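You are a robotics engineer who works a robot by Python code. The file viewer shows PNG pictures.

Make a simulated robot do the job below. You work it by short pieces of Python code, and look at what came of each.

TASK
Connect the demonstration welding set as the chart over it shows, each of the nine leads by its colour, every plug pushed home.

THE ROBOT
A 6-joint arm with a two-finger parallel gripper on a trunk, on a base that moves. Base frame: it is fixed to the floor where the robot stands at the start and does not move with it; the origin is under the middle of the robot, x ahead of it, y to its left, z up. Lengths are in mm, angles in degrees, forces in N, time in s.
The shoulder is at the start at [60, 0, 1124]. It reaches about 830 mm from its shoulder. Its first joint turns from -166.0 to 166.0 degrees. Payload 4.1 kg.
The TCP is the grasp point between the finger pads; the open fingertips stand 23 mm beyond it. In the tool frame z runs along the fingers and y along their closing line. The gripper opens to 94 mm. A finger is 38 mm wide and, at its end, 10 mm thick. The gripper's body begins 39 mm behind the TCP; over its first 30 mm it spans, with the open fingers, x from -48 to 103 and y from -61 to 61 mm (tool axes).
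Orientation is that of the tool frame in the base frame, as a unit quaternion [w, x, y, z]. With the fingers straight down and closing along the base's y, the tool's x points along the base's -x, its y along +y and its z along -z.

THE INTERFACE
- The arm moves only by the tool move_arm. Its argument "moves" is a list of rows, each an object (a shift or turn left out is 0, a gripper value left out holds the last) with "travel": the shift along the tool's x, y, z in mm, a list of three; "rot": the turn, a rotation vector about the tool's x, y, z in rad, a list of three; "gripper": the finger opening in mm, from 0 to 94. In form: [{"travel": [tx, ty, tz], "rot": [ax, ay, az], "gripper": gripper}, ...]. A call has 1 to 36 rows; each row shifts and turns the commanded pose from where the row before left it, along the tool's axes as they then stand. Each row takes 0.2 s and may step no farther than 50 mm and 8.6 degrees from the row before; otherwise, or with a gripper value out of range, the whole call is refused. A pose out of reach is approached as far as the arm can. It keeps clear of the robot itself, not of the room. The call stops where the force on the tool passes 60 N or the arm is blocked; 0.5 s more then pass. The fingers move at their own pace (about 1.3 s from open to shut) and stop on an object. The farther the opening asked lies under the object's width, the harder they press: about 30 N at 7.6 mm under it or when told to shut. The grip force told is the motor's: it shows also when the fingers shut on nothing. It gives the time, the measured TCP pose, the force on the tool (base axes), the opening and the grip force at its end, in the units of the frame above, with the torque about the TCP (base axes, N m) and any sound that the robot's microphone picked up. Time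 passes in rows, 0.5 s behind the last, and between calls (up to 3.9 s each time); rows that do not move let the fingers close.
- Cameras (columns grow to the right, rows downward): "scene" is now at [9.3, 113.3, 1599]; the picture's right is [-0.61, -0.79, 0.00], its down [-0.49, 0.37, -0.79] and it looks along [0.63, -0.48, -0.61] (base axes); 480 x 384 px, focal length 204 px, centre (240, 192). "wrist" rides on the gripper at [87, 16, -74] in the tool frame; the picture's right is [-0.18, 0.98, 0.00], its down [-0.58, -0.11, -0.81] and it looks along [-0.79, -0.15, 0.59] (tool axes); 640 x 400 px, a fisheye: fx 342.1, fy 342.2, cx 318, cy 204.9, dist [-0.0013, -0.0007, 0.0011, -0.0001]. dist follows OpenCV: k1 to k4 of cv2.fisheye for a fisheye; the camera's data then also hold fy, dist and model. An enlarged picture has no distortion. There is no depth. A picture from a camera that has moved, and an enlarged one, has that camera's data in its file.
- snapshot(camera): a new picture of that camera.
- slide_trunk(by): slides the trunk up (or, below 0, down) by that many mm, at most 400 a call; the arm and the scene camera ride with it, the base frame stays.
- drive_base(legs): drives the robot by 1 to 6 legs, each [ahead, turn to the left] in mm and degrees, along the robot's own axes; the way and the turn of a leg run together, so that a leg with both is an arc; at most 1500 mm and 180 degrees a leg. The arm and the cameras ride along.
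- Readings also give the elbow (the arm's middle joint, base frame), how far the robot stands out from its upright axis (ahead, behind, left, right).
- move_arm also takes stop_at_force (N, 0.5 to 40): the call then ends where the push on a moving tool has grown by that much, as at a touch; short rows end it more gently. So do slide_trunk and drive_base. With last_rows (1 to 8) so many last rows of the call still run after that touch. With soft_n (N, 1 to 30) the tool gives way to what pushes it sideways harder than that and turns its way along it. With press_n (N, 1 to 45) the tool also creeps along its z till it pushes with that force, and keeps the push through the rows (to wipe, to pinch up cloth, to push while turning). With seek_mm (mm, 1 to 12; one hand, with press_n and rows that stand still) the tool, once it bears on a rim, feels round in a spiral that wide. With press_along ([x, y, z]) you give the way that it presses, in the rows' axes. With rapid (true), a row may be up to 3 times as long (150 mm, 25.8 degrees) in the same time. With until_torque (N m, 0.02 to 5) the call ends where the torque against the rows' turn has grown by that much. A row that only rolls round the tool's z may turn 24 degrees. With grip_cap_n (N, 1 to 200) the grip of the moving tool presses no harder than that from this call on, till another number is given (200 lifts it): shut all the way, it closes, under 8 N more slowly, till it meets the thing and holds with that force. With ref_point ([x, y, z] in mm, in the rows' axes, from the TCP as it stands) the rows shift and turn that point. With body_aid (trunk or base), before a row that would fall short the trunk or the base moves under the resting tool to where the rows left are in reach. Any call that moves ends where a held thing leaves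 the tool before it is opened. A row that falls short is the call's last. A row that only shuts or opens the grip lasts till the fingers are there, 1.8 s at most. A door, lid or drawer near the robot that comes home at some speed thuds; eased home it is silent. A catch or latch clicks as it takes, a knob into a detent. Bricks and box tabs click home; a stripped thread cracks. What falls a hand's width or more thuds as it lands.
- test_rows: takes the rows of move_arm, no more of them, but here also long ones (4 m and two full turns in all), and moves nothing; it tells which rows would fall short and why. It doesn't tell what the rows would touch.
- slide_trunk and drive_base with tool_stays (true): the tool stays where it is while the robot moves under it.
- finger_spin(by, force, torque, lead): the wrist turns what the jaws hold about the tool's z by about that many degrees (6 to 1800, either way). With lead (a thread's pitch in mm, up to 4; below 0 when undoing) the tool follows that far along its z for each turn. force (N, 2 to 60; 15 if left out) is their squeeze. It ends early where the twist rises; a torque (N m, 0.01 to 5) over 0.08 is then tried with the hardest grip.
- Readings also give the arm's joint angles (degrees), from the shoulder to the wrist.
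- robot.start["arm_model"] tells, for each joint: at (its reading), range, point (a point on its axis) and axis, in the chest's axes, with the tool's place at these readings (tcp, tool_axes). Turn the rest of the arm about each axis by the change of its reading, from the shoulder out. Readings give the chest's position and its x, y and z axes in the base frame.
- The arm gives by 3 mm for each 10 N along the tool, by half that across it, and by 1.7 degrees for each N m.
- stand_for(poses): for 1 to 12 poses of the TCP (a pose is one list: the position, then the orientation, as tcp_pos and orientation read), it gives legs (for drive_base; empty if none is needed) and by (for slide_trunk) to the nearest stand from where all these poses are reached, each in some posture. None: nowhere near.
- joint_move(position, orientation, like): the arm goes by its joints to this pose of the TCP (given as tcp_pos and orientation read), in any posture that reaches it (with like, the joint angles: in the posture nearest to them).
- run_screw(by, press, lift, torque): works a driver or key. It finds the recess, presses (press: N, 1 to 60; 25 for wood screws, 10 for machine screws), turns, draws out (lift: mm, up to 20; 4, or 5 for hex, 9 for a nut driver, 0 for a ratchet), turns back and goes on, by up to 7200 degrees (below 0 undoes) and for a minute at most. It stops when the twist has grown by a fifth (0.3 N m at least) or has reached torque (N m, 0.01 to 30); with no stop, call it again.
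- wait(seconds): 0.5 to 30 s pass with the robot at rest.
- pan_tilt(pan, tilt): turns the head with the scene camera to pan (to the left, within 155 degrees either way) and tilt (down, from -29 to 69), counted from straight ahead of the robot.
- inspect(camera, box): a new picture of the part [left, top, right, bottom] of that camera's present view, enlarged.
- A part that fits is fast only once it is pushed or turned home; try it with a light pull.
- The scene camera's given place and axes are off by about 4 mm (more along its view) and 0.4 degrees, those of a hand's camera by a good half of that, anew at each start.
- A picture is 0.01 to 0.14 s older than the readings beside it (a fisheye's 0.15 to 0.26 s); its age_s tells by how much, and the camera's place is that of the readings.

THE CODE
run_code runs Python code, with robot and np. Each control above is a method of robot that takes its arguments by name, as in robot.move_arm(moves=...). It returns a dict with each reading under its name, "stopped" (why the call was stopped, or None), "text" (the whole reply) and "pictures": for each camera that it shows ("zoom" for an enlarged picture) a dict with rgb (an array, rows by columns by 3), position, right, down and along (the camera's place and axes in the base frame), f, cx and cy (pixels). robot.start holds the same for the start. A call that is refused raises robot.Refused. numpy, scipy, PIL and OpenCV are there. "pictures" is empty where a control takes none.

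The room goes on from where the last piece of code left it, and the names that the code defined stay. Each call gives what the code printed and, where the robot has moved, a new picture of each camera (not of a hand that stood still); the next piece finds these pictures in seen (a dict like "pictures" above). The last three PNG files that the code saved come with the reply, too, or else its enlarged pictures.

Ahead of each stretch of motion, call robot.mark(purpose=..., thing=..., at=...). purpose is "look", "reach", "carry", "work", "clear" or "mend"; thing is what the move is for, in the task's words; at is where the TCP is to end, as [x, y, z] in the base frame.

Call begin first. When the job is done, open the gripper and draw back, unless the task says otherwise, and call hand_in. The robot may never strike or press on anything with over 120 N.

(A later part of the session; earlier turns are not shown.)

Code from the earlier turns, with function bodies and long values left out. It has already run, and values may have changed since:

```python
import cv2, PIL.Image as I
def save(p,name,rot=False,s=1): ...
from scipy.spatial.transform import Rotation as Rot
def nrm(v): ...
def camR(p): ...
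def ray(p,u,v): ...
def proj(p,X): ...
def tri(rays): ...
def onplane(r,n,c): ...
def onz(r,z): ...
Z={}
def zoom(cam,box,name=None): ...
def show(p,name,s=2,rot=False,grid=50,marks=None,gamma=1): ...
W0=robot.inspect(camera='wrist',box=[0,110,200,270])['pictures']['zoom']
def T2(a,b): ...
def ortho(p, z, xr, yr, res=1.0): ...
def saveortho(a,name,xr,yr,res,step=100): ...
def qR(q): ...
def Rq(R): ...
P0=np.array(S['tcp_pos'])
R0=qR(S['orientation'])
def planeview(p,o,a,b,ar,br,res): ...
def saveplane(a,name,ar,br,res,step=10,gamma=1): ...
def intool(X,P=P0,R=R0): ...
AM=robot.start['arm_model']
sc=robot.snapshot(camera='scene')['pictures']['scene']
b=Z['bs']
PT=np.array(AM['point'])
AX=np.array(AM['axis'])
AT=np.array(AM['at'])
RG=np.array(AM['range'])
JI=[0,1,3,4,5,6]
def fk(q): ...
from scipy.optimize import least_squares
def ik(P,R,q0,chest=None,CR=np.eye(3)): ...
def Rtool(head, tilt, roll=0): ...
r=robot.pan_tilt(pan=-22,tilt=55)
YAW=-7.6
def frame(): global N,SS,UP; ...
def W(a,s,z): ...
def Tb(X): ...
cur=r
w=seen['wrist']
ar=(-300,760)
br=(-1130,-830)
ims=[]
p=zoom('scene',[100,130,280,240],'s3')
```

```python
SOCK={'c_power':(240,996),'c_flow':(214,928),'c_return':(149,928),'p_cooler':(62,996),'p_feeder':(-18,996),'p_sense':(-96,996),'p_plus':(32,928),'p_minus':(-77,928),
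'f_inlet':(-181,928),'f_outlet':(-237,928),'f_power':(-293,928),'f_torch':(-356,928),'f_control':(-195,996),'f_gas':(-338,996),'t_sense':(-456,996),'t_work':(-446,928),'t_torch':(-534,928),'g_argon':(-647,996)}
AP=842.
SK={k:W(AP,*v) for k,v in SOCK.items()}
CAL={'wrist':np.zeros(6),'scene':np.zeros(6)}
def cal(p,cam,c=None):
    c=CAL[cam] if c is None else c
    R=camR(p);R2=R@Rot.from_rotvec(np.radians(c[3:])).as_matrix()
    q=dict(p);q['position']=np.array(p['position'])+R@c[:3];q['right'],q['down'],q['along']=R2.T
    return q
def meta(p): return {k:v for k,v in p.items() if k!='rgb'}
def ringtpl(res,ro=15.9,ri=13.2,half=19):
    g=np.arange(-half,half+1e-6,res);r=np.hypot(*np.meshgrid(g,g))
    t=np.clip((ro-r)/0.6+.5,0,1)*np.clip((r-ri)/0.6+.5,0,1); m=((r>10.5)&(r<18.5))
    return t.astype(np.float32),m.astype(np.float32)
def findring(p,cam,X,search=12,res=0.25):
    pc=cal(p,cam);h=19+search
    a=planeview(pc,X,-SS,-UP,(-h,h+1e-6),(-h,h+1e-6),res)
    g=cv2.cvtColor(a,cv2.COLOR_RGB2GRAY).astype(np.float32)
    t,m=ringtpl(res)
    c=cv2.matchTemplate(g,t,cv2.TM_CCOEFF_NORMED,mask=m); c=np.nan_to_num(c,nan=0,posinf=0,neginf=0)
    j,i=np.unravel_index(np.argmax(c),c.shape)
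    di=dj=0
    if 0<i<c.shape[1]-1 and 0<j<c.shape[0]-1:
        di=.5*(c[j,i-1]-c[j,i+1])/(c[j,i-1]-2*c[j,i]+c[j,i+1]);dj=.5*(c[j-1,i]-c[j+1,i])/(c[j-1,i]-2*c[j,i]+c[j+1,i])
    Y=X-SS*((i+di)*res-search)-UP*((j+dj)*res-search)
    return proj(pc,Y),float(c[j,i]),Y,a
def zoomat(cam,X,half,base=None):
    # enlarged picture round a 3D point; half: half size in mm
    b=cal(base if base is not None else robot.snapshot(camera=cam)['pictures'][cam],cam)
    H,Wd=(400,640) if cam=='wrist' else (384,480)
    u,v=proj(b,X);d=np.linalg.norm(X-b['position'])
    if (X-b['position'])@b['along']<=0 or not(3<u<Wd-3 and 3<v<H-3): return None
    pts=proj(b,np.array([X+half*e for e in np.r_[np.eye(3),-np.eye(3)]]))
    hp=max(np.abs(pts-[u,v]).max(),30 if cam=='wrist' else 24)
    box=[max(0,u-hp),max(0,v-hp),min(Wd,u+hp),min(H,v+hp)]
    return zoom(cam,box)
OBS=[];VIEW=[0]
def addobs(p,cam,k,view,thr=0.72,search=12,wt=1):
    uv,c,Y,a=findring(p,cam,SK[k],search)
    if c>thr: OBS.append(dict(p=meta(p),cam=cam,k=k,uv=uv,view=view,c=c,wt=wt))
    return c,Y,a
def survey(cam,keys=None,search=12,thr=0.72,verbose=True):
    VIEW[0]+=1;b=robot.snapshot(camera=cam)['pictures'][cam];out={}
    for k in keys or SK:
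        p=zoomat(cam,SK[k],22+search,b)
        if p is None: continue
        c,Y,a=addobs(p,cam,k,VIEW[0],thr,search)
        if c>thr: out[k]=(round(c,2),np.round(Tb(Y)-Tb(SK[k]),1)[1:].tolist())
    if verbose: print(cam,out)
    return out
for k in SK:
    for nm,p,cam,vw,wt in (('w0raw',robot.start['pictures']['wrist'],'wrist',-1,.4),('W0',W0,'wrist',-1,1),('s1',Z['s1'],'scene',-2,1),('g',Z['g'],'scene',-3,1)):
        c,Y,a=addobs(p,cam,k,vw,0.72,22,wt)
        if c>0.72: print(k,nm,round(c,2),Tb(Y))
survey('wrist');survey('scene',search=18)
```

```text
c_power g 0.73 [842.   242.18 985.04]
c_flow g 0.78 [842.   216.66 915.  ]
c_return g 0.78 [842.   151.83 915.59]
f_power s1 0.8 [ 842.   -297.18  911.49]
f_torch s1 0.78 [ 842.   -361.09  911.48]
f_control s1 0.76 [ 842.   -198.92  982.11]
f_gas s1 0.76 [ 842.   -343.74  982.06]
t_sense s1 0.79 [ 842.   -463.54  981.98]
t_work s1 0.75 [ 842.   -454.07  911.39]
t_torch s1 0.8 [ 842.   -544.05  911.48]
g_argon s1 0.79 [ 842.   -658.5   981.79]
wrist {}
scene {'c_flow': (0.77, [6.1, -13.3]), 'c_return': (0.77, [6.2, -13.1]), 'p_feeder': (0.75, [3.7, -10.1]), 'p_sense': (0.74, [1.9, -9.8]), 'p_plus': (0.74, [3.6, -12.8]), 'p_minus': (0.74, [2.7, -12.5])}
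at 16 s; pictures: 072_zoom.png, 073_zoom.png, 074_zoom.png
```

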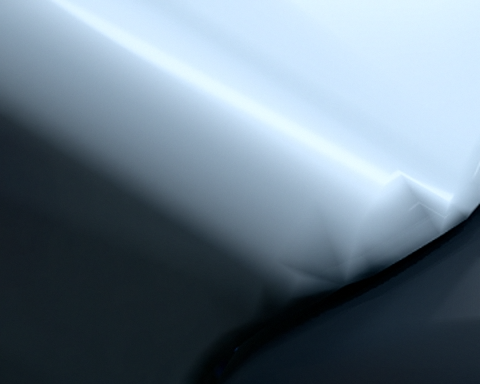

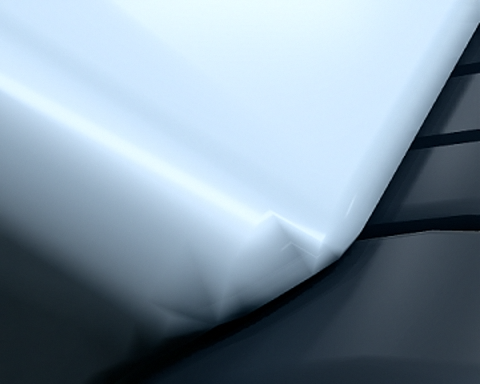

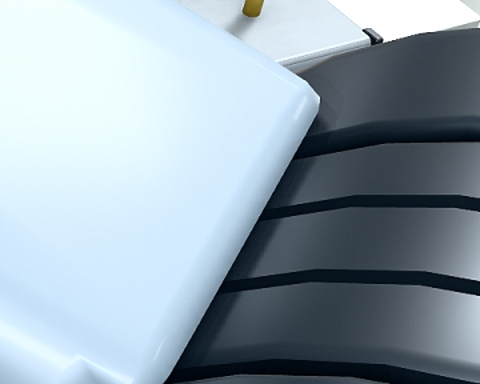

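```python
ims=[]
for k in ('p_cooler','p_minus','f_inlet'):
    p=zoomat('wrist',SK[k],30)
    ims.append(np.array(saveplane(planeview(p,SK[k],-SS,-UP,(-25,25),(-25,25),0.125),None,(-25,25),(-25,25),0.125,5,0.6)))
I.fromarray(np.hstack(ims)).save('a.png')
```

```text
at 16 s; pictures: a.png
```

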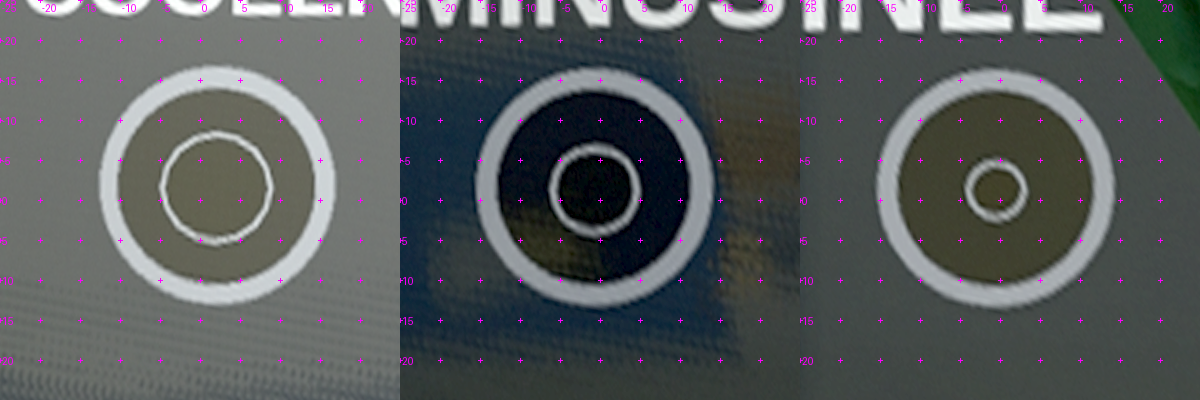

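```python
def ringtpl(res,ro=14.9,ri=12.4,half=19):
    g=np.arange(-half,half+1e-6,res);r=np.hypot(*np.meshgrid(g,g))
    t=np.clip((ro-r)/1.0+.5,0,1)*np.clip((r-ri)/1.0+.5,0,1); m=((r>9.5)&(r<18))
    return t.astype(np.float32),m.astype(np.float32)
OBS.clear()
for k in SK:
    for nm,p,cam,vw,wt in (('w0raw',robot.start['pictures']['wrist'],'wrist',-1,.5),('W0',W0,'wrist',-1,1),('s1',Z['s1'],'scene',-2,1),('g',Z['g'],'scene',-3,1)):
        c,Y,a=addobs(p,cam,k,vw,0.72,22,wt)
        if c>0.72: print(k,nm,round(c,2),Tb(Y))
survey('wrist');survey('scene',search=18)
Pc=np.array(cur['tcp_pos']);Rc=qR(cur['orientation'])
pa=zoom('wrist',[420,75,490,145],'fa');pb=zoom('wrist',[150,115,230,205],'fb')
show(pa,'a.png',1.4,gamma=0.6);show(pb,'b.png',1.4,gamma=0.6)
I.new('RGB',(8,8)).save('c.png')
```

```text
c_power g 0.94 [842.   242.15 985.05]
c_flow g 0.92 [842.   216.65 915.02]
c_return g 0.93 [842.  151.8 915.6]
p_cooler w0raw 0.74 [842.    63.38 995.74]
f_power W0 0.96 [ 842.   -291.85  928.61]
f_power s1 0.92 [ 842.   -297.16  911.52]
f_torch W0 0.95 [ 842.   -354.61  928.69]
f_torch s1 0.93 [ 842.   -361.09  911.52]
f_control s1 0.9 [ 842.   -198.95  982.14]
f_gas W0 0.96 [ 842.   -337.91  997.3 ]
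f_gas s1 0.92 [ 842.   -343.75  982.08]
t_sense W0 0.96 [ 842.   -455.67  997.46]
t_sense s1 0.92 [ 842.   -463.53  981.98]
t_work W0 0.9 [ 842.   -445.94  929.03]
t_work s1 0.92 [ 842.   -454.08  911.54]
t_torch W0 0.95 [ 842.   -534.29  929.05]
t_torch s1 0.9 [ 842.   -544.05  911.44]
g_argon W0 0.93 [ 842.   -647.29  997.88]
g_argon s1 0.92 [ 842.   -658.45  981.92]
wrist {'c_return': (0.96, [-1.9, 1.9]), 'p_cooler': (0.97, [-2.0, 1.8]), 'p_feeder': (0.96, [0.2, 1.8]), 'p_sense': (0.96, [0.6, 1.8]), 'p_plus': (0.96, [-1.2, 1.8]), 'p_minus': (0.96, [0.8, 1.7]), 'f_inlet': (0.98, [0.6, 1.5]), 'f_torch': (0.96, [0.1, 1.3]), 't_sense': (0.98, [-0.5, 1.3]), 't_work': (0.94, [-1.0, 1.1]), 't_torch': (0.98, [-1.0, 1.0]), 'g_argon': (0.98, [-0.5, 1.2])}
scene {'c_flow': (0.91, [6.1, -13.3]), 'c_return': (0.91, [6.2, -13.2]), 'p_feeder': (0.91, [3.6, -10.1]), 'p_sense': (0.91, [2.0, -9.8]), 'p_plus': (0.93, [3.5, -12.8]), 'p_minus': (0.93, [2.7, -12.5])}
at 16 s; pictures: a.png, b.png, c.png
```

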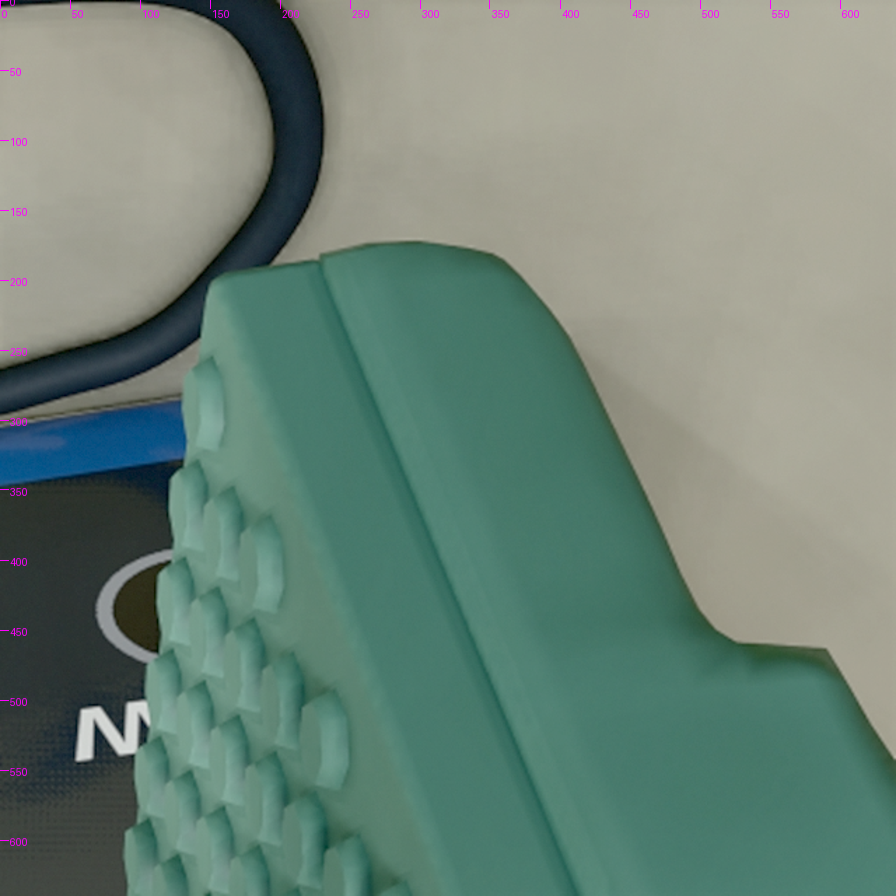

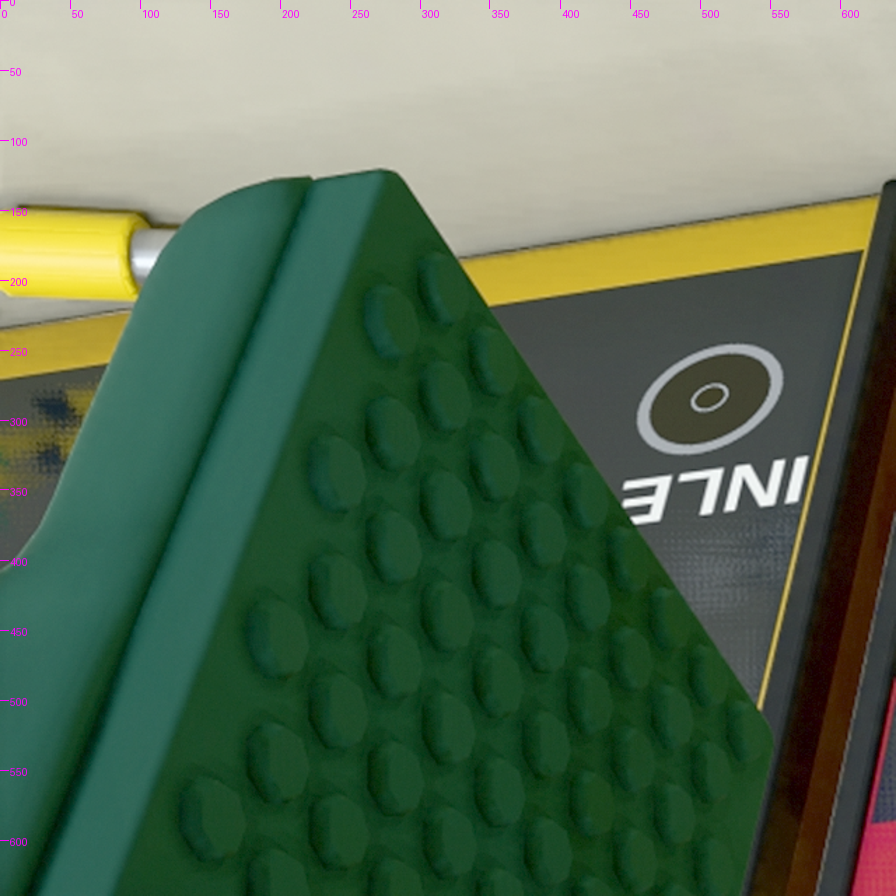

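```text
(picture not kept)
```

```python
CAMT=None
def totool(p,P,R):
    q=meta(p);q['position']=R.T@(np.array(p['position'])-P)
    for k in('right','down','along'): q[k]=R.T@np.array(p[k])
    return q
print(totool(robot.start['pictures']['wrist'],P0,R0)['position'],totool(pa,Pc,Rc)['position'])
FOBS=[dict(p=totool(pa,Pc,Rc),uv=(212/1.4,276/1.4),sx=1,sy=1,w=94.2),dict(p=totool(pb,Pc,Rc),uv=(392/1.4,167/1.4),sx=1,sy=-1,w=94.2),dict(p=totool(pb,Pc,Rc),uv=(772/1.4,730/1.4),sx=-1,sy=-1,w=94.2)]
KEYS=list(SOCK);BOX='cpftg'
def angres(pc,uv,X):
    o,d=ray(pc,*uv);v=X-o;R=camR(pc)
    e=v/np.linalg.norm(v)-d
    e1=nrm(np.cross(R[:,1],d));e2=np.cross(d,e1)
    return np.array([e@e1,e@e2]),np.linalg.norm(v)
def BA(verbose=True,last=None):
    global YAW,AP,FING,VOFF
    obs=OBS
    views=sorted(set(o['view'] for o in obs));vi={v:i for i,v in enumerate(views)}
    n=len(obs)
    Rn=np.array([camR(o['p']) for o in obs]);On=np.array([o['p']['position'] for o in obs],float)
    Dc=np.array([camR(o['p']).T@ray(o['p'],*o['uv'])[1] for o in obs])
    E1=np.cross([0,1,0],Dc);E1/=np.linalg.norm(E1,axis=1)[:,None];E2=np.cross(Dc,E1)
    ci=np.array([0 if o['cam']=='wrist' else 1 for o in obs]);ki=np.array([KEYS.index(o['k']) for o in obs]);vv=np.array([vi[o['view']] for o in obs]);wt=np.array([o['wt'] for o in obs])
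    bi=np.array([BOX.index(k[0]) for k in KEYS]);s0=np.array([SOCK[k] for k in KEYS],float)
    top=s0[:,1]>960
    def unpack(x):
        return x[:12].reshape(2,6),x[12],x[13],x[14:16],x[16:19],x[19:24],x[24:60].reshape(18,2),x[60:].reshape(-1,6)
    def socks(yaw,ap,zz,db,ds):
        n_=np.array([np.cos(np.radians(yaw)),np.sin(np.radians(yaw)),0]);s_=np.array([-n_[1],n_[0],0])
        return (ap+db[bi])[:,None]*n_+(s0[:,0]+ds[:,0])[:,None]*s_+(np.where(top,zz[1],zz[0])+ds[:,1])[:,None]*UP
    def f(x):
        c,yaw,ap,zz,fg,db,ds,dv=unpack(x)
        X=socks(yaw,ap,zz,db,ds)[ki]
        v=np.einsum('nij,ni->nj',Rn,X-On)-c[ci,:3]-dv[vv,:3]
        v=Rot.from_rotvec(-np.radians(c[ci,3:]+dv[vv,3:])).apply(v);d=np.linalg.norm(v,axis=1);v=v/d[:,None]
        sg=np.hypot(0.0003,0.08/d)/wt
        res=[(v*E1).sum(1)/sg,(v*E2).sum(1)/sg]
        for o in FOBS:
            e,dd=angres(cal(o['p'],'wrist',c[0]),o['uv'],np.array([o['sx']*fg[0],o['sy']*(o['w']/2+fg[1]),fg[2]]));res.append(e*dd/0.3)
        res+=[c[0,:3]/2.5,c[0,3:]/0.3,c[1,:3]/[4,4,8],c[1,3:]/0.4,(fg-[18.7,0.6,22.8])/[.4,.5,.4],db/0.3,ds[:,0]/15,ds[:,1]/0.15,(dv/[.3,.3,.3,.05,.05,.05]).ravel()]
        return np.concatenate(res)
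    x0=np.r_[CAL['wrist'],CAL['scene'],YAW,AP,928,997,18.7,.6,22.8,np.zeros(5+36+6*len(views))]
    s=least_squares(f,x0,loss='soft_l1',f_scale=2.5,x_scale='jac')
    c,yaw,ap,zz,fg,db,ds,dv=unpack(s.x)
    CAL['wrist'],CAL['scene']=c[0].copy(),c[1].copy();YAW,AP,FING=yaw,ap,fg;frame();VOFF={v:dv[i] for v,i in vi.items()}
    X=socks(yaw,ap,zz,db,ds)
    for i,k in enumerate(KEYS): SK[k]=X[i]
    sd=np.sqrt(np.diag(np.linalg.inv(s.jac.T@s.jac)))
    if verbose:
        print('wrist',c[0],'+-',sd[:6]);print('scene',c[1],'+-',sd[6:12]);print('yaw %.2f AP %.1f'%(yaw,ap),'z',zz,'+-',sd[12:16],'fing',fg,'box',db,'rms %.2f'%np.sqrt(np.mean(s.fun[:2*n]**2)),'n',n)
        print('view offs max',np.abs(dv).max(0))
    return s
s=BA()
for k in SK: print(k,Tb(SK[k]))
```

```text
[ 86.6   16.35 -73.87] [ 87.31  17.06 -72.85]
wrist [ 1.85 -0.19 -3.3   0.09  0.05  0.11] +- [0.33 0.52 1.17 0.15 0.12 0.08]
scene [ 0.56 -0.28  2.89  0.5  -0.1   0.31] +- [1.98 2.49 1.51 0.16 0.14 0.11]
yaw -7.73 AP 848.6 z [920.46 990.24] +- [0.12 1.9  1.99 1.81] fing [18.42  0.69 22.84] box [-0.03  0.04  0.04 -0.04 -0.01] rms 0.18 n 37
view offs max [0.05 0.05 0.04 0.03 0.03 0.06]
c_power [848.55 243.82 990.23]
c_flow [848.55 218.65 920.45]
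c_return [848.55 153.87 920.47]
p_cooler [848.62  64.3  990.21]
p_feeder [848.62 -15.32 990.25]
p_sense [848.62 -94.8  990.26]
p_plus [848.62  34.52 920.45]
p_minus [848.62 -75.03 920.46]
f_inlet [ 848.61 -181.56  920.46]
f_outlet [ 848.61 -237.    920.46]
f_power [ 848.61 -296.86  920.46]
f_torch [ 848.61 -360.63  920.46]
f_control [ 848.61 -199.25  990.24]
f_gas [ 848.61 -343.72  990.25]
t_sense [ 848.54 -463.13  990.23]
t_work [ 848.54 -453.29  920.48]
t_torch [ 848.54 -542.9   920.46]
g_argon [ 848.57 -657.44  990.22]
at 16 s; pictures: none, as the robot has not moved
```

```python
def tmap(p,z,ar,sr,res,name=None,step=50,gamma=0.8):
    # table map: up = toward panel, right = -s ; labels: columns -s, rows -a
    a=planeview(p,W(0,0,z),-SS,-N,(-sr[1],-sr[0]),(-ar[1],-ar[0]),res)
    return saveplane(a,name,(-sr[1],-sr[0]),(-ar[1],-ar[0]),res,step,gamma)
Xb=W(780,-95,878)
pw=cal(zoomat('wrist',Xb,75),'wrist');ps=cal(zoomat('scene',Xb,75),'scene')
I.fromarray(np.hstack([np.array(tmap(q,878,(720,860),(-150,-30),0.2,None,10)) for q in (pw,ps)])).save('a.png')
b=cal(robot.snapshot(camera='wrist')['pictures']['wrist'],'wrist')
p=cal(zoomat('wrist',W(848,-125,880),40),'wrist')
saveplane(planeview(p,W(AP,0,0),-SS,-UP,(80,180),(-920,-840),0.125),'b.png',(80,180),(-920,-840),0.125,10,0.7)
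p=cal(zoom('wrist',[0,0,220,200]),'wrist'); tmap(p,876,(430,880),(-760,-130),0.55,'c.png')
```

```text
at 16 s; pictures: a.png, b.png, c.png
```

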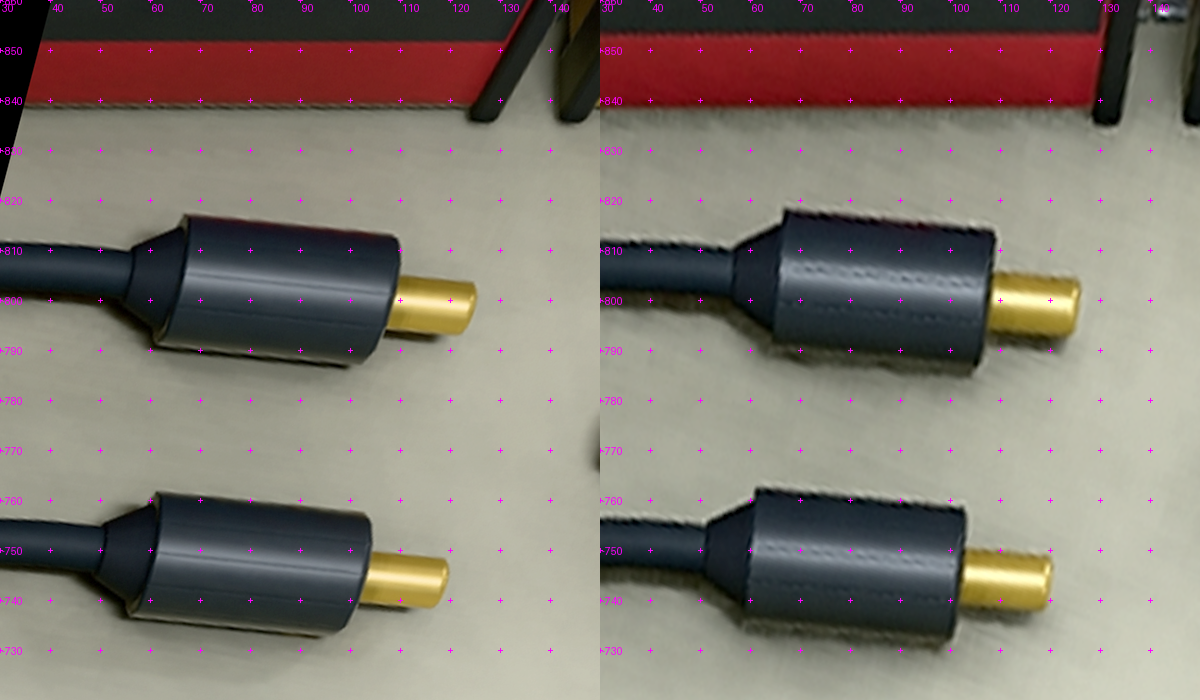

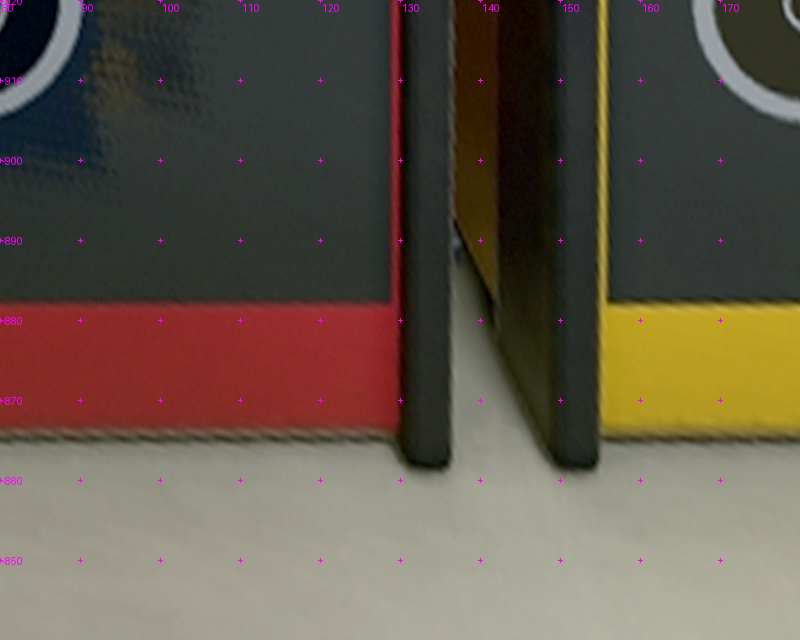

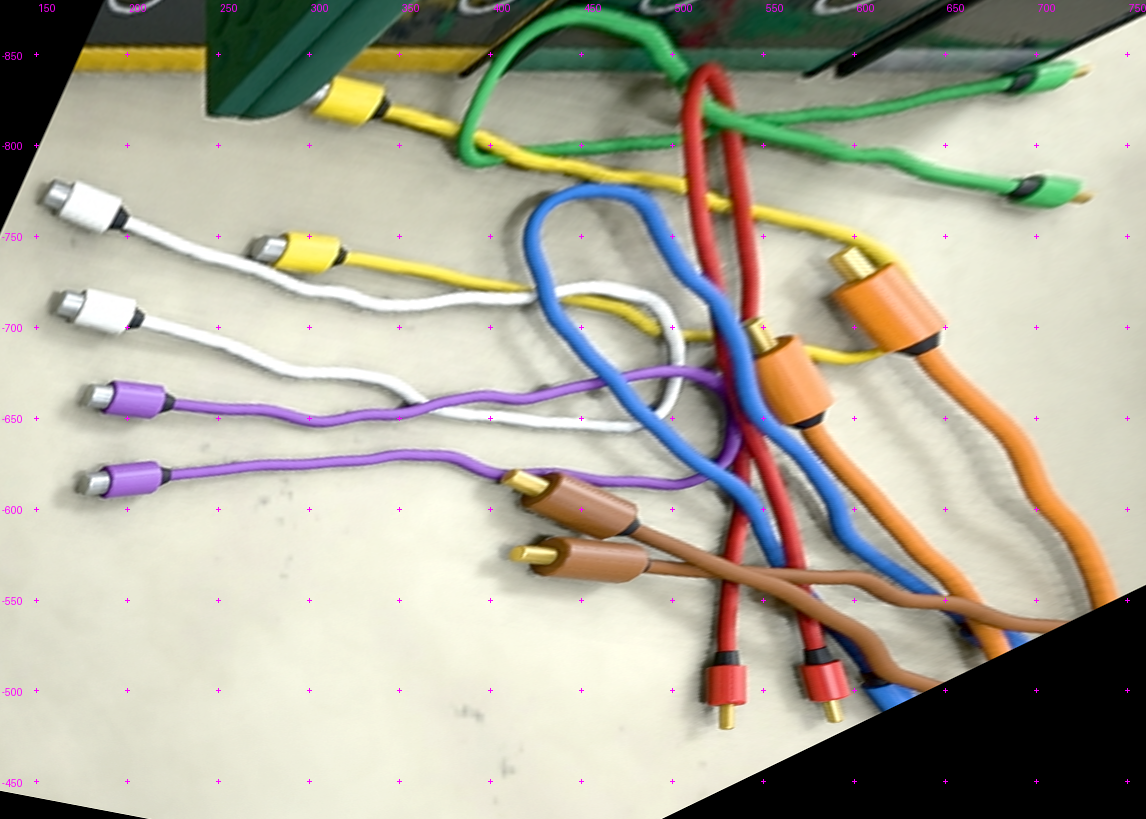

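```python
from scipy.ndimage import map_coordinates, gaussian_filter
ZT=865.3
DIM={'cable':[11,42,4.5,18],'lead':[8.5,28,6,13],'hose':[7.5,21,3,14]}
def axis(h,pt=0): h=np.radians(h);pt=np.radians(pt);return np.array([np.cos(h)*np.cos(pt),np.sin(h)*np.cos(pt),np.sin(pt)])
def model_pts(X,u,dim,C):
    R,L,r,l=dim;out=[]
    def fr(A):
        e=(C-A)-((C-A)@u)*u;rho=np.linalg.norm(e);e=e/rho;return e,np.cross(u,e),rho
    e,t,rho=fr(X)
    for rad,f0,f1,n,tag in ((R,-L+2,-2,12,'b'),(r,1.5,l-2,7,'p')):
        ca=min(rad/rho,.99);sa=np.sqrt(1-ca*ca)
        for sg in(1,-1):
            for f in np.linspace(f0,f1,n): out.append((X+f*u+rad*(ca*e+sg*sa*t),u,tag))
    front=(C-X)@u>0; rear=(C-(X-L*u))@u<0
    for rad,f,vis,n,tag in ((R-.4,0,front,12,'f'),(R-.4,-L,rear,12,'r'),(r-.6,l,front,7,'t')):
        phs=np.radians(np.linspace(-70,70,n))
        if vis: phs=phs+np.pi
        for ph in phs: out.append((X+f*u+rad*(np.cos(ph)*e+np.sin(ph)*t),-np.sin(ph)*e+np.cos(ph)*t,tag))
    # rim against the black cone when the rear is seen from the front or side
    return np.array([o[0] for o in out]),np.array([o[1] for o in out]),[o[2] for o in out]
def hidden(P,C,X,u,dim,boxes=()):
    R,L,r,l=dim;ts=np.arange(1.2,70,0.7)
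    d=C-P;d/=np.linalg.norm(d,axis=1)[:,None]
    Q=P[:,None]+d[:,None]*ts[None,:,None]
    f=(Q-X)@u;rr=np.linalg.norm(Q-X-f[...,None]*u,axis=2)
    h=((f<-.5)&(f>-L+.5)&(rr<R-.7))|((f>0)&(f<l-.5)&(rr<r-.7))|((f<-L)&(f>-L-9)&(rr<R*.8+(f+L)*.35))|((f<-L)&(f>-L-40)&(rr<3.5))
    for (Pt,Rt,lo,hi) in boxes:
        q=(Q-Pt)@Rt;h|=np.all((q>lo)&(q<hi),axis=2)
    return h.any(1)
def handboxes(P,R,w):
    h=w/2
    return [(P,R,np.array([-19.5,h-.8,-40]),np.array([19.5,h+13,23.3])),(P,R,np.array([-19.5,-h-13,-40]),np.array([19.5,-h+.8,23.3])),(P,R,np.array([-23,-51,-60]),np.array([23,51,-38]))]
def fitplug(pics,X0,h0,typ,pt0=0,zprior=0.5,pprior=2,boxes=(),free=False,rng=(4,2.5,1.5,1,.7),verbose=True,z0=None):
    dim0=np.array(DIM[typ],float);x=np.r_[X0,h0,pt0,dim0];z0=ZT+dim0[0] if z0 is None else z0
    labs=[]
    for p in pics:
        lab=cv2.cvtColor(p['rgb'],cv2.COLOR_RGB2LAB).astype(np.float32);lab[...,0]*=0.5
        pxmm=p['f']/np.linalg.norm(np.array(X0)-p['position'])
        labs.append((gaussian_filter(lab,(max(1,pxmm*.15),max(1,pxmm*.15),0)),pxmm))
    for rg in rng:
        M=[]
        for p,(lab,pxmm) in zip(pics,labs):
            u=axis(x[3],x[4]);P,Tn,tag=model_pts(x[:3],u,x[5:],p['position'])
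            ok=~hidden(P,p['position'],x[:3],u,x[5:],boxes)
            uv=proj(p,P);tn=proj(p,P+Tn*.1)-uv;tn/=np.linalg.norm(tn,axis=1)[:,None];nn=np.c_[-tn[:,1],tn[:,0]]
            ds=np.arange(-rg,rg+.01,0.05)*pxmm;H,Wd=lab.shape[:2]
            ok&=(uv[:,0]>3)&(uv[:,0]<Wd-3)&(uv[:,1]>3)&(uv[:,1]<H-3)
            G=0
            S_=[]
            for o in(-.4,0,.4):
                Q=uv[:,None]+nn[:,None]*ds[None,:,None]+tn[:,None]*o*pxmm
                S_.append(np.stack([map_coordinates(lab[...,c],[Q[...,1]-.5,Q[...,0]-.5],order=1,mode='nearest') for c in range(3)],-1))
            G=np.linalg.norm(np.gradient(np.mean(S_,0),axis=1),axis=2)/0.05
            j=np.argmax(G*np.exp(-.5*(ds/pxmm/(rg*.9))**2),1);g=G[np.arange(len(j)),j]
            ok&=g>6
            M.append((p,ok,uv+nn*ds[j][:,None],nn,pxmm,np.minimum(g/25,1)**.5*min(1,(pxmm/4)**.5)))
        def f(y):
            res=[]
            for p,ok,tg,nn,pxmm,w_ in M:
                P,_,_=model_pts(y[:3],axis(y[3],y[4]),y[5:],p['position'])
                res.append((((proj(p,P)-tg)*nn).sum(1)/pxmm*w_/0.3)[ok])
            res.append([(y[2]-z0)/zprior*2,(y[4]-pt0)/pprior*2]);res.append((y[5:]-dim0)/(3 if free else .01));res.append((y[:3]-X0)/30)
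            return np.concatenate(res)
        s=least_squares(f,x,loss='soft_l1',f_scale=1);x=s.x
    if verbose: print('face',Tb(x[:3]),'head %.1f (table %.1f) pitch %.1f'%(x[3],x[3]-YAW,x[4]),'dim' if free else '',x[5:] if free else '','n',len(s.fun)-9,'med %.2f'%(np.median(np.abs(s.fun[:-9]))*.3))
    return x
def overlay(p,x,size=420,boxes=(),gamma=0.8,extra=None,up=True):
    u=axis(x[3],x[4]);P,_,_=model_pts(x[:3],u,x[5:],p['position']);ok=~hidden(P,p['position'],x[:3],u,x[5:],boxes)
    c=proj(p,x[:3]+u*(x[8]-x[6])/2);hp=p['f']/np.linalg.norm(x[:3]-p['position'])*(x[6]+x[8]+26)/2
    sc_=size/(2*hp);Mx=np.array([[sc_,0,size/2-sc_*(c[0]-.5)-.5],[0,sc_,size/2-sc_*(c[1]-.5)-.5]])
    a=cv2.warpAffine((255*(p['rgb']/255.)**gamma).astype(np.uint8),Mx,(size,size),flags=cv2.INTER_CUBIC)
    for q,o in zip((proj(p,P)-c)*sc_+size/2,ok): cv2.circle(a,(int(q[0]),int(q[1])),1,(255,0,0) if o else (0,255,255),-1)
    if extra is not None:
        for q in (proj(p,np.atleast_2d(extra))-c)*sc_+size/2: cv2.drawMarker(a,(int(q[0]),int(q[1])),(255,0,255),cv2.MARKER_CROSS,9)
    return a[::-1,::-1] if (up and p['down'][2]>0) else a
def sheet(ims,name,cols=3):
    h=max(i.shape[0] for i in ims);w=max(i.shape[1] for i in ims);rows=-(-len(ims)//cols)
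    A=np.zeros((rows*h,min(cols,len(ims))*w,3),np.uint8)
    for n,i in enumerate(ims): A[n//cols*h:n//cols*h+i.shape[0],n%cols*w:n%cols*w+i.shape[1]]=i
    I.fromarray(A).save(name)
PL={};ims=[]
for nm,(a,s,h,typ) in dict(black2=(745,-103,-94,'cable'),black1=(800,-108,-94,'cable'),white2=(712,-174,76,'lead'),white1=(771,-169,65,'lead'),purple1=(662,-190,85,'lead'),red1=(492,-530,180,'hose')).items():
    X=W(a,s,ZT+DIM[typ][0])
    pics=[cal(zoomat('wrist',X-axis(h+YAW)*8,45),'wrist')]+([cal(zoomat('scene',X,45),'scene')] if nm!='red1' else [cal(Z['pile'],'scene')])
    print(nm,end=' ');PL[nm]=x=fitplug(pics,X,h+YAW,typ,free=True,zprior=3)
    ims+=[overlay(p,x,300) for p in pics]
sheet(ims,'a.png',4)
```

```text
black2 face [ 748.16 -101.85  872.66] head -102.1 (table -94.4) pitch -1.0 dim [11.3  41.98  4.43 18.58] n 118 med 0.08
black1 face [ 803.82 -107.37  872.41] head -101.3 (table -93.6) pitch -1.5 dim [11.38 42.5   4.47 18.8 ] n 118 med 0.07
white2 face [ 713.55 -175.55  872.33] head 69.1 (table 76.9) pitch 0.8 dim [ 8.9  26.42  5.94 11.5 ] n 121 med 0.08
white1 face [ 771.77 -168.84  873.54] head 59.3 (table 67.0) pitch -1.3 dim [ 8.81 24.98  5.98 12.58] n 124 med 0.11
purple1 face [ 662.83 -191.28  872.8 ] head 76.7 (table 84.4) pitch 1.2 dim [ 8.72 26.53  5.91 11.54] n 126 med 0.11
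red1 face [ 492.83 -530.74  872.75] head 169.3 (table 177.0) pitch -0.4 dim [ 8.02 20.84  2.77 13.68] n 83 med 0.04
at 16 s; pictures: a.png
```

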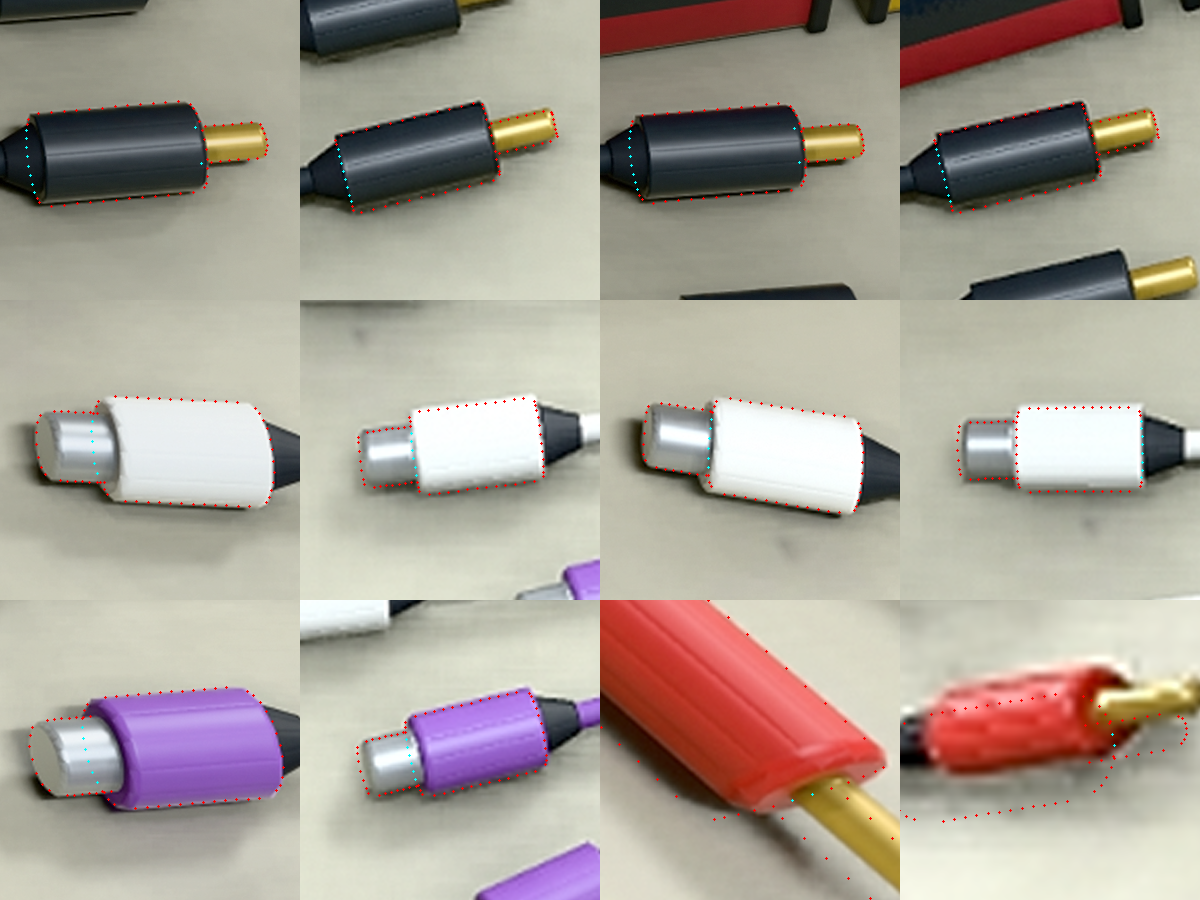

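```python
from scipy.interpolate import PchipInterpolator
DIM={'cable':[11,42,4.5,18.3],'lead':[8.7,26,6,11.8],'hose':[7.7,21,2.8,13.5]}
# a pose is [a,s,z,head,tilt,roll] in table terms (head 0 = pin toward the panel, + = left)
def PR(q): return W(*q[:3]),Rtool(q[3]+YAW,q[4],q[5])
def toq(P,R,near=0):
    Rb=np.array([[-1,0,0],[0,1,0],[0,0,-1.]])
    h,ro,t=Rot.from_matrix(R@Rb.T).as_euler('ZXY',degrees=True);h-=YAW
    h+=360*np.round((near-h)/360)
    return np.r_[Tb(P),h,-t,ro]
ST={'r':cur,'head':0,'grip':94}
def pose():
    r=ST['r'];return np.array(r['tcp_pos'],float),qR(r['orientation'])
def nowq(): return toq(*pose(),near=ST['head'])
def handpts(w):
    h=w/2;p=[]
    for sx in(-1,1):
        for sy in(-1,1):
            p+=[(19*sx,sy*h,23),(19*sx,sy*(h+10),21),(19*sx,sy*(h+12),0),(19*sx,sy*(h+15),-35),(22*sx,50*sy,-39),(25 if sx>0 else -48,50*sy,-55),(25 if sx>0 else -48,50*sy,-88),(45*sx,0,-130),(0,45*sy,-130),(45*sx,0,-200),(0,50*sy,-200)]
    p+=[(103,0,-68),(103,36,-68),(80,0,-52),(80,36,-52)]
    return np.array(p,float)
PLUGGED={}
def clear(P,R,w):
    Q=P+handpts(w)@R.T;a=Q@N;low=Q[:,2]<1150
    return (AP-a[low].max() if low.any() else 999),Q[:,2].min()-ZT
def plan(wps,vmax=42,wmax=8,grip=None,g_at=(0,0.5),ramp=(2,2.5),q0=None):
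    q0=nowq() if q0 is None else np.array(q0,float)
    Q=np.array([q0]+[np.array(w,float) for w in wps])
    def cost(A,B):
        (Pa,Ra),(Pb,Rb)=PR(A),PR(B)
        return max(np.linalg.norm(Pb-Pa)/vmax,np.linalg.norm(B[3:]-A[3:])/wmax,1e-3)
    t=np.r_[0,np.cumsum([cost(Q[i],Q[i+1])**.75 for i in range(len(Q)-1)])]
    if len(Q)>2: sp=PchipInterpolator(t,Q)
    else: sp=lambda x:Q[0]+(Q[1]-Q[0])*(np.array(x)/t[-1])[...,None]
    tt=np.linspace(0,t[-1],300);D=sp(tt)
    dl=np.maximum(np.linalg.norm(np.diff(D[:,:3],axis=0),axis=1)/vmax,np.linalg.norm(np.diff(D[:,3:],axis=0),axis=1)/wmax)
    L=np.r_[0,np.cumsum(dl+1e-9)]
    for n in range(1,200):
        k=np.arange(n)+.5;v=np.minimum(1,np.minimum(k/ramp[0]+.05,(n-k)/ramp[1]+.05))
        if v.sum()>=L[-1]: break
    s=np.cumsum(v)/v.sum()*L[-1]
    qs=sp(np.interp(s,L,tt));g0=ST['grip']
    gs=[g0 if grip is None else (grip if (i+1)/n>=g_at[0] else g0) for i in range(n)]
    return list(qs),gs,q0
def torows(qs,gs,q0):
    P,R=PR(q0);rows=[]
    for q,g in zip(qs,gs):
        P2,R2=PR(q);rows.append(dict(travel=(R.T@(P2-P)).round(3).tolist(),rot=Rot.from_matrix(R.T@R2).as_rotvec().round(5).tolist(),gripper=float(g)));P,R=P2,R2
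    return rows
def chk(qs,gs):
    c=np.array([clear(*PR(q),g) for q,g in zip(qs,gs)]);r=ST['r'];j=np.array(r['joint angles'],float);J=[];E=[]
    for q in qs:
        j,e=ik(*PR(q),j,np.array(r['chest position']),np.array(r['chest axes']).T);J.append(j);E.append(e)
    J=np.array(J)
    print('rows',len(qs),'min panel gap %.1f table gap %.1f'%tuple(c.min(0)),'ik err %.1f'%max(E),'\n j min',J.min(0).round(),'max',J.max(0).round(),'end',J[-1].round())
    return c.min(0),max(E)
def report(r,tgt=None):
    ST['r']=r;q=nowq()
    print('t %.1f'%r['clock'],'q',q.round(1),('err '+str((q-tgt).round(1))) if tgt is not None else '','F(a,s,z)',Tb(r['ft_force']).round(1),'w',r['width'],'gf',r['finger_force'],'STOP '+str(r['stopped']) if r['stopped'] else '')
    std=('clock','tcp_pos','orientation','ft_force','torque','width','finger_force','joint angles','elbow','trunk travel','robot x','stands out','chest','head pan')
    for l in r['text'].split('\n'):
        if l and not l.startswith(std): print('   ',l)
def run(qs,gs,q0,hold=0,**kw):
    qs=list(qs)+[qs[-1]]*hold;gs=list(gs)+[gs[-1]]*hold
    rows=torows(qs,gs,q0)
    for i in range(0,len(rows),36):
        r=robot.move_arm(moves=rows[i:i+36],**kw)
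        if r['stopped']: break
    ST['head']=qs[-1][3];ST['grip']=gs[-1];report(r,qs[-1]);return r
def go(wps,dry=False,hold=0,kw={},**k):
    qs,gs,q0=plan(wps,**k);c,e=chk(qs,gs)
    if dry: return qs,gs,q0
    assert e<6, 'out of reach'
    return run(qs,gs,q0,hold,**kw)
def mark(purpose,thing,q): robot.mark(purpose=purpose,thing=thing,at=[float(round(v,1)) for v in W(*q[:3])])
def graspq(x,tilt,face,h,roll=0):
    # plug's front face lies 'face' mm ahead of the TCP; its axis lies h mm over the pads' lowest corner
    t=np.radians(tilt);down=23*np.cos(t)+19*np.sin(t)-h
    R=Rtool(x[3],0,roll);u=axis(x[3])
    return np.r_[Tb(x[:3]-u*face-R[:,2]*down),x[3]-YAW,tilt,roll]
x=PL['white2'].copy();x[2]=ZT+8.7
gq=graspq(x,15,30,7.5);hq=gq+[0,0,45,0,0,0];print(gq)
qs,gs,q0=go([hq+[-25,10,110,-15,-3,0],hq],dry=True,grip=36)
print(robot.test_rows(moves=torows(qs,gs,q0))['text'])
```

```text
[ 706.74 -204.77  893.63   76.88   15.      0.  ]
rows 14 min panel gap 85.9 table gap 46.2 ik err 0.0 
 j min [ -37.   -5.    0.   95.   -1.   39. -107.] max [ 11.  35.   0. 115.  24.  86.  35.] end [  11.   35.    0.  108.   24.   39. -107.]
every row is in reach
at 16 s; pictures: scene, wrist
```

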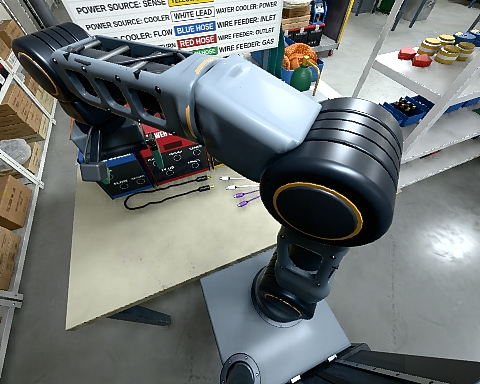

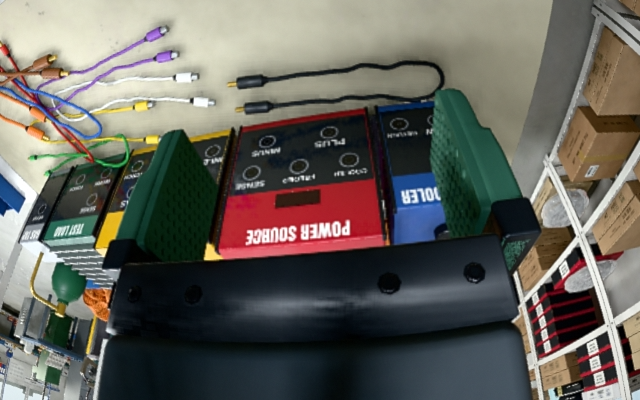

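```python
mark('reach','white lead plug',gq)
r=run(qs,gs,q0)
print(r['joint angles'],r['chest position'])
def camtool():
    p=robot.snapshot(camera='wrist')['pictures']['wrist'];t=totool(p,*pose());return t['position'],t['along'],t['right']
print(camtool())
survey('wrist');survey('scene')
s=BA()
def look(X,h,typ,name='a.png',scene=True,hand=True,**k):
    X=np.array(X[:3]);c=X-axis(h)*DIM[typ][1]*.3
    pics=[cal(zoomat('wrist',c,DIM[typ][1]*.5+24),'wrist')]
    bx=handboxes(*pose(),ST['r']['width']) if hand else ()
    x=fitplug(pics,X,h,typ,boxes=bx,**k)
    ims=[overlay(pics[0],x,560,bx)]
    if scene:
        p=zoomat('scene',c,50)
        if p is not None: ims.append(overlay(cal(p,'scene'),x,560,bx))
    sheet(ims,name);return x
x=look(PL['white2'],PL['white2'][3],'lead',zprior=2)
p=zoomat('scene',pose()[0]+[0,0,50],130);show(p,'b.png',2,gamma=.7)
```

```text
t 18.9 q [ 707.4 -205.8  937.    76.6   15.    -0.1] err [ 0.7 -1.  -1.6 -0.3 -0.  -0.1] F(a,s,z) [-0.2  0.1  0. ] w 35.6 gf 0.0 
    joints allow a turn about the tool's z of: [280.0, -60.0]
[11.1, 35.4, 0.0, 108.0, 24.5, 38.5, -107.4] [181.3, -190.9, 1124.1]
(array([ 86.88,  17.25, -72.85]), array([-0.79, -0.15,  0.59]), array([-0.18,  0.98, -0.  ]))
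wrist {'f_inlet': (0.95, [-2.1, -1.6]), 'f_outlet': (0.95, [-1.6, -1.6]), 'f_control': (0.89, [-2.1, -2.6])}
scene {'c_power': (0.96, [-0.3, 0.2]), 'c_flow': (0.95, [-0.1, 0.2]), 'c_return': (0.96, [-0.0, 0.2]), 'p_cooler': (0.93, [0.0, 0.3]), 'p_feeder': (0.94, [-0.1, 0.3]), 'p_sense': (0.95, [-0.1, 0.4]), 'p_plus': (0.95, [-0.1, 0.3]), 'p_minus': (0.96, [-0.1, 0.4]), 'f_inlet': (0.95, [-0.1, 0.5]), 'f_outlet': (0.75, [-0.2, 0.6]), 'f_control': (0.95, [-0.3, 0.5])}
wrist [ 1.54 -0.14 -3.17  0.12  0.2   0.07] +- [0.28 0.41 0.75 0.07 0.08 0.08]
scene [ 2.41 -0.77  3.34  0.46 -0.26  0.23] +- [1.58 2.05 1.31 0.12 0.11 0.09]
yaw -7.64 AP 851.1 z [917.83 987.85] +- [0.11 0.64 0.69 0.69] fing [18.43  0.6  22.82] box [-0.04  0.03  0.05 -0.03 -0.01] rms 0.21 n 51
view offs max [0.07 0.12 0.19 0.05 0.04 0.06]
face [ 714.84 -180.57  872.25] head 68.3 (table 75.9) pitch -1.5   n 55 med 0.07
at 19 s; pictures: scene, wrist, a.png, b.png
```

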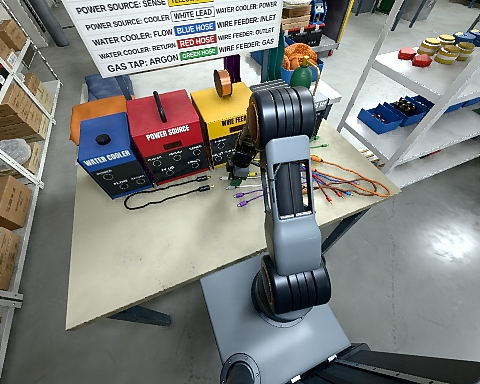

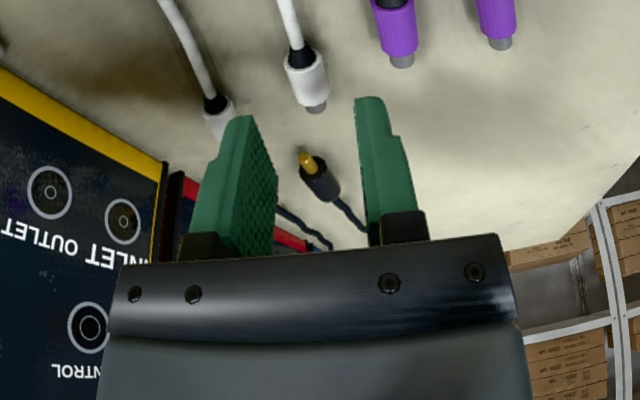

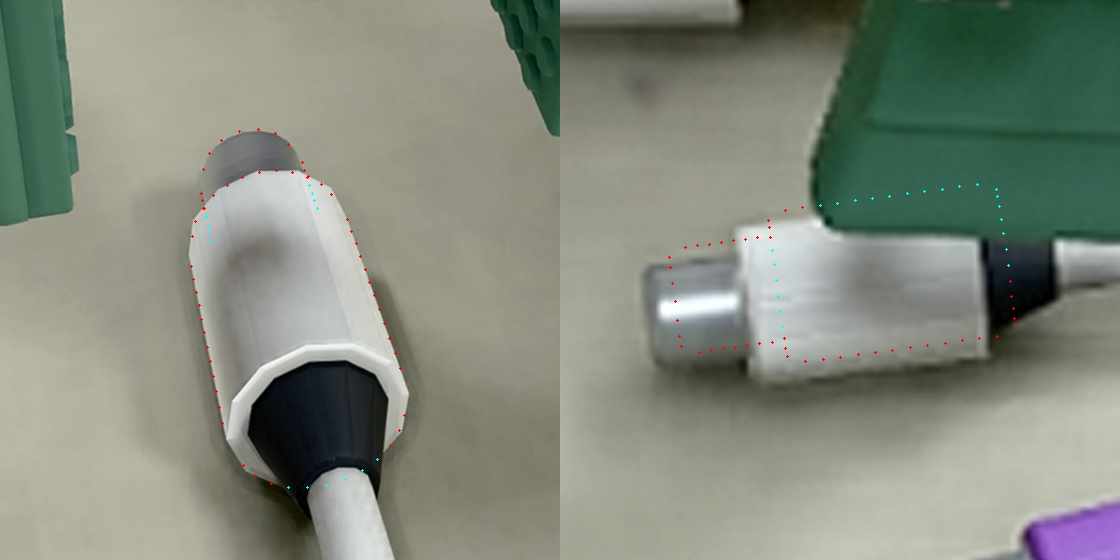

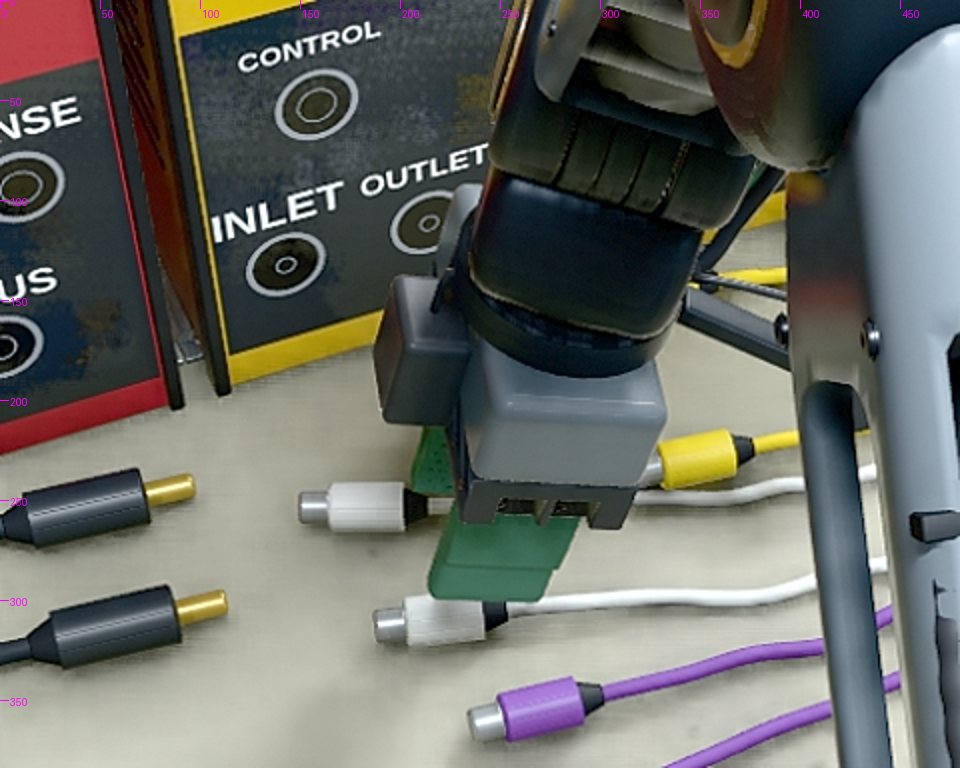

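```python
ZT=SK['p_minus'][2]-55.1;print(ZT)
P,R=pose();pc=cal(p,'scene');Z['side1']=pc
ims=[]
for y in (50,15):
    ims.append(np.array(saveplane(planeview(pc,P+R[:,1]*y,R[:,0],R[:,2],(-70,50),(-130,30),0.2),None,(-70,50),(-130,30),0.2,10,0.6)))
sheet(ims,'b.png')
for nm,uv in dict(nb=(386,420),nt=(389,336),ft=(395,277),fb=(374,352)).items(): print(nm,[intool(onplane(ray(pc,uv[0]/2,uv[1]/2),R[:,0],(P-R[:,0]*xx)@R[:,0]),P,R) for xx in (46,48,50)])
X=PL['white2'];pics=[cal(zoomat('wrist',X[:3],38),'wrist'),cal(zoomat('scene',X[:3],45),'scene')]
bx=handboxes(P,R,35.6)
x=fitplug(pics,W(716,-177,870.5),68.5,'lead',boxes=bx,zprior=3,free=True)
sheet([overlay(p,x,560,bx) for p in pics],'a.png')
```

```text
862.7095958535286
nb [array([-46.  ,  11.8 , -45.49]), array([-48.  ,  17.65, -51.86]), array([-50.  ,  23.49, -58.24])]
nt [array([-46.  ,  -8.3 , -61.66]), array([-48.  ,  -2.23, -67.85]), array([-50.  ,   3.85, -74.04])]
ft [array([-46.  , -18.67, -76.74]), array([-48.  , -12.47, -82.76]), array([-50.  ,  -6.27, -88.77])]
fb [array([-46.  , -18.31, -43.9 ]), array([-48.  , -12.11, -50.29]), array([-50.  ,  -5.92, -56.68])]
face [ 716.14 -177.13  869.49] head 68.7 (table 76.4) pitch 0.7 dim [ 8.93 26.4   5.89 11.4 ] n 105 med 0.02
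at 19 s; pictures: b.png, a.png
```

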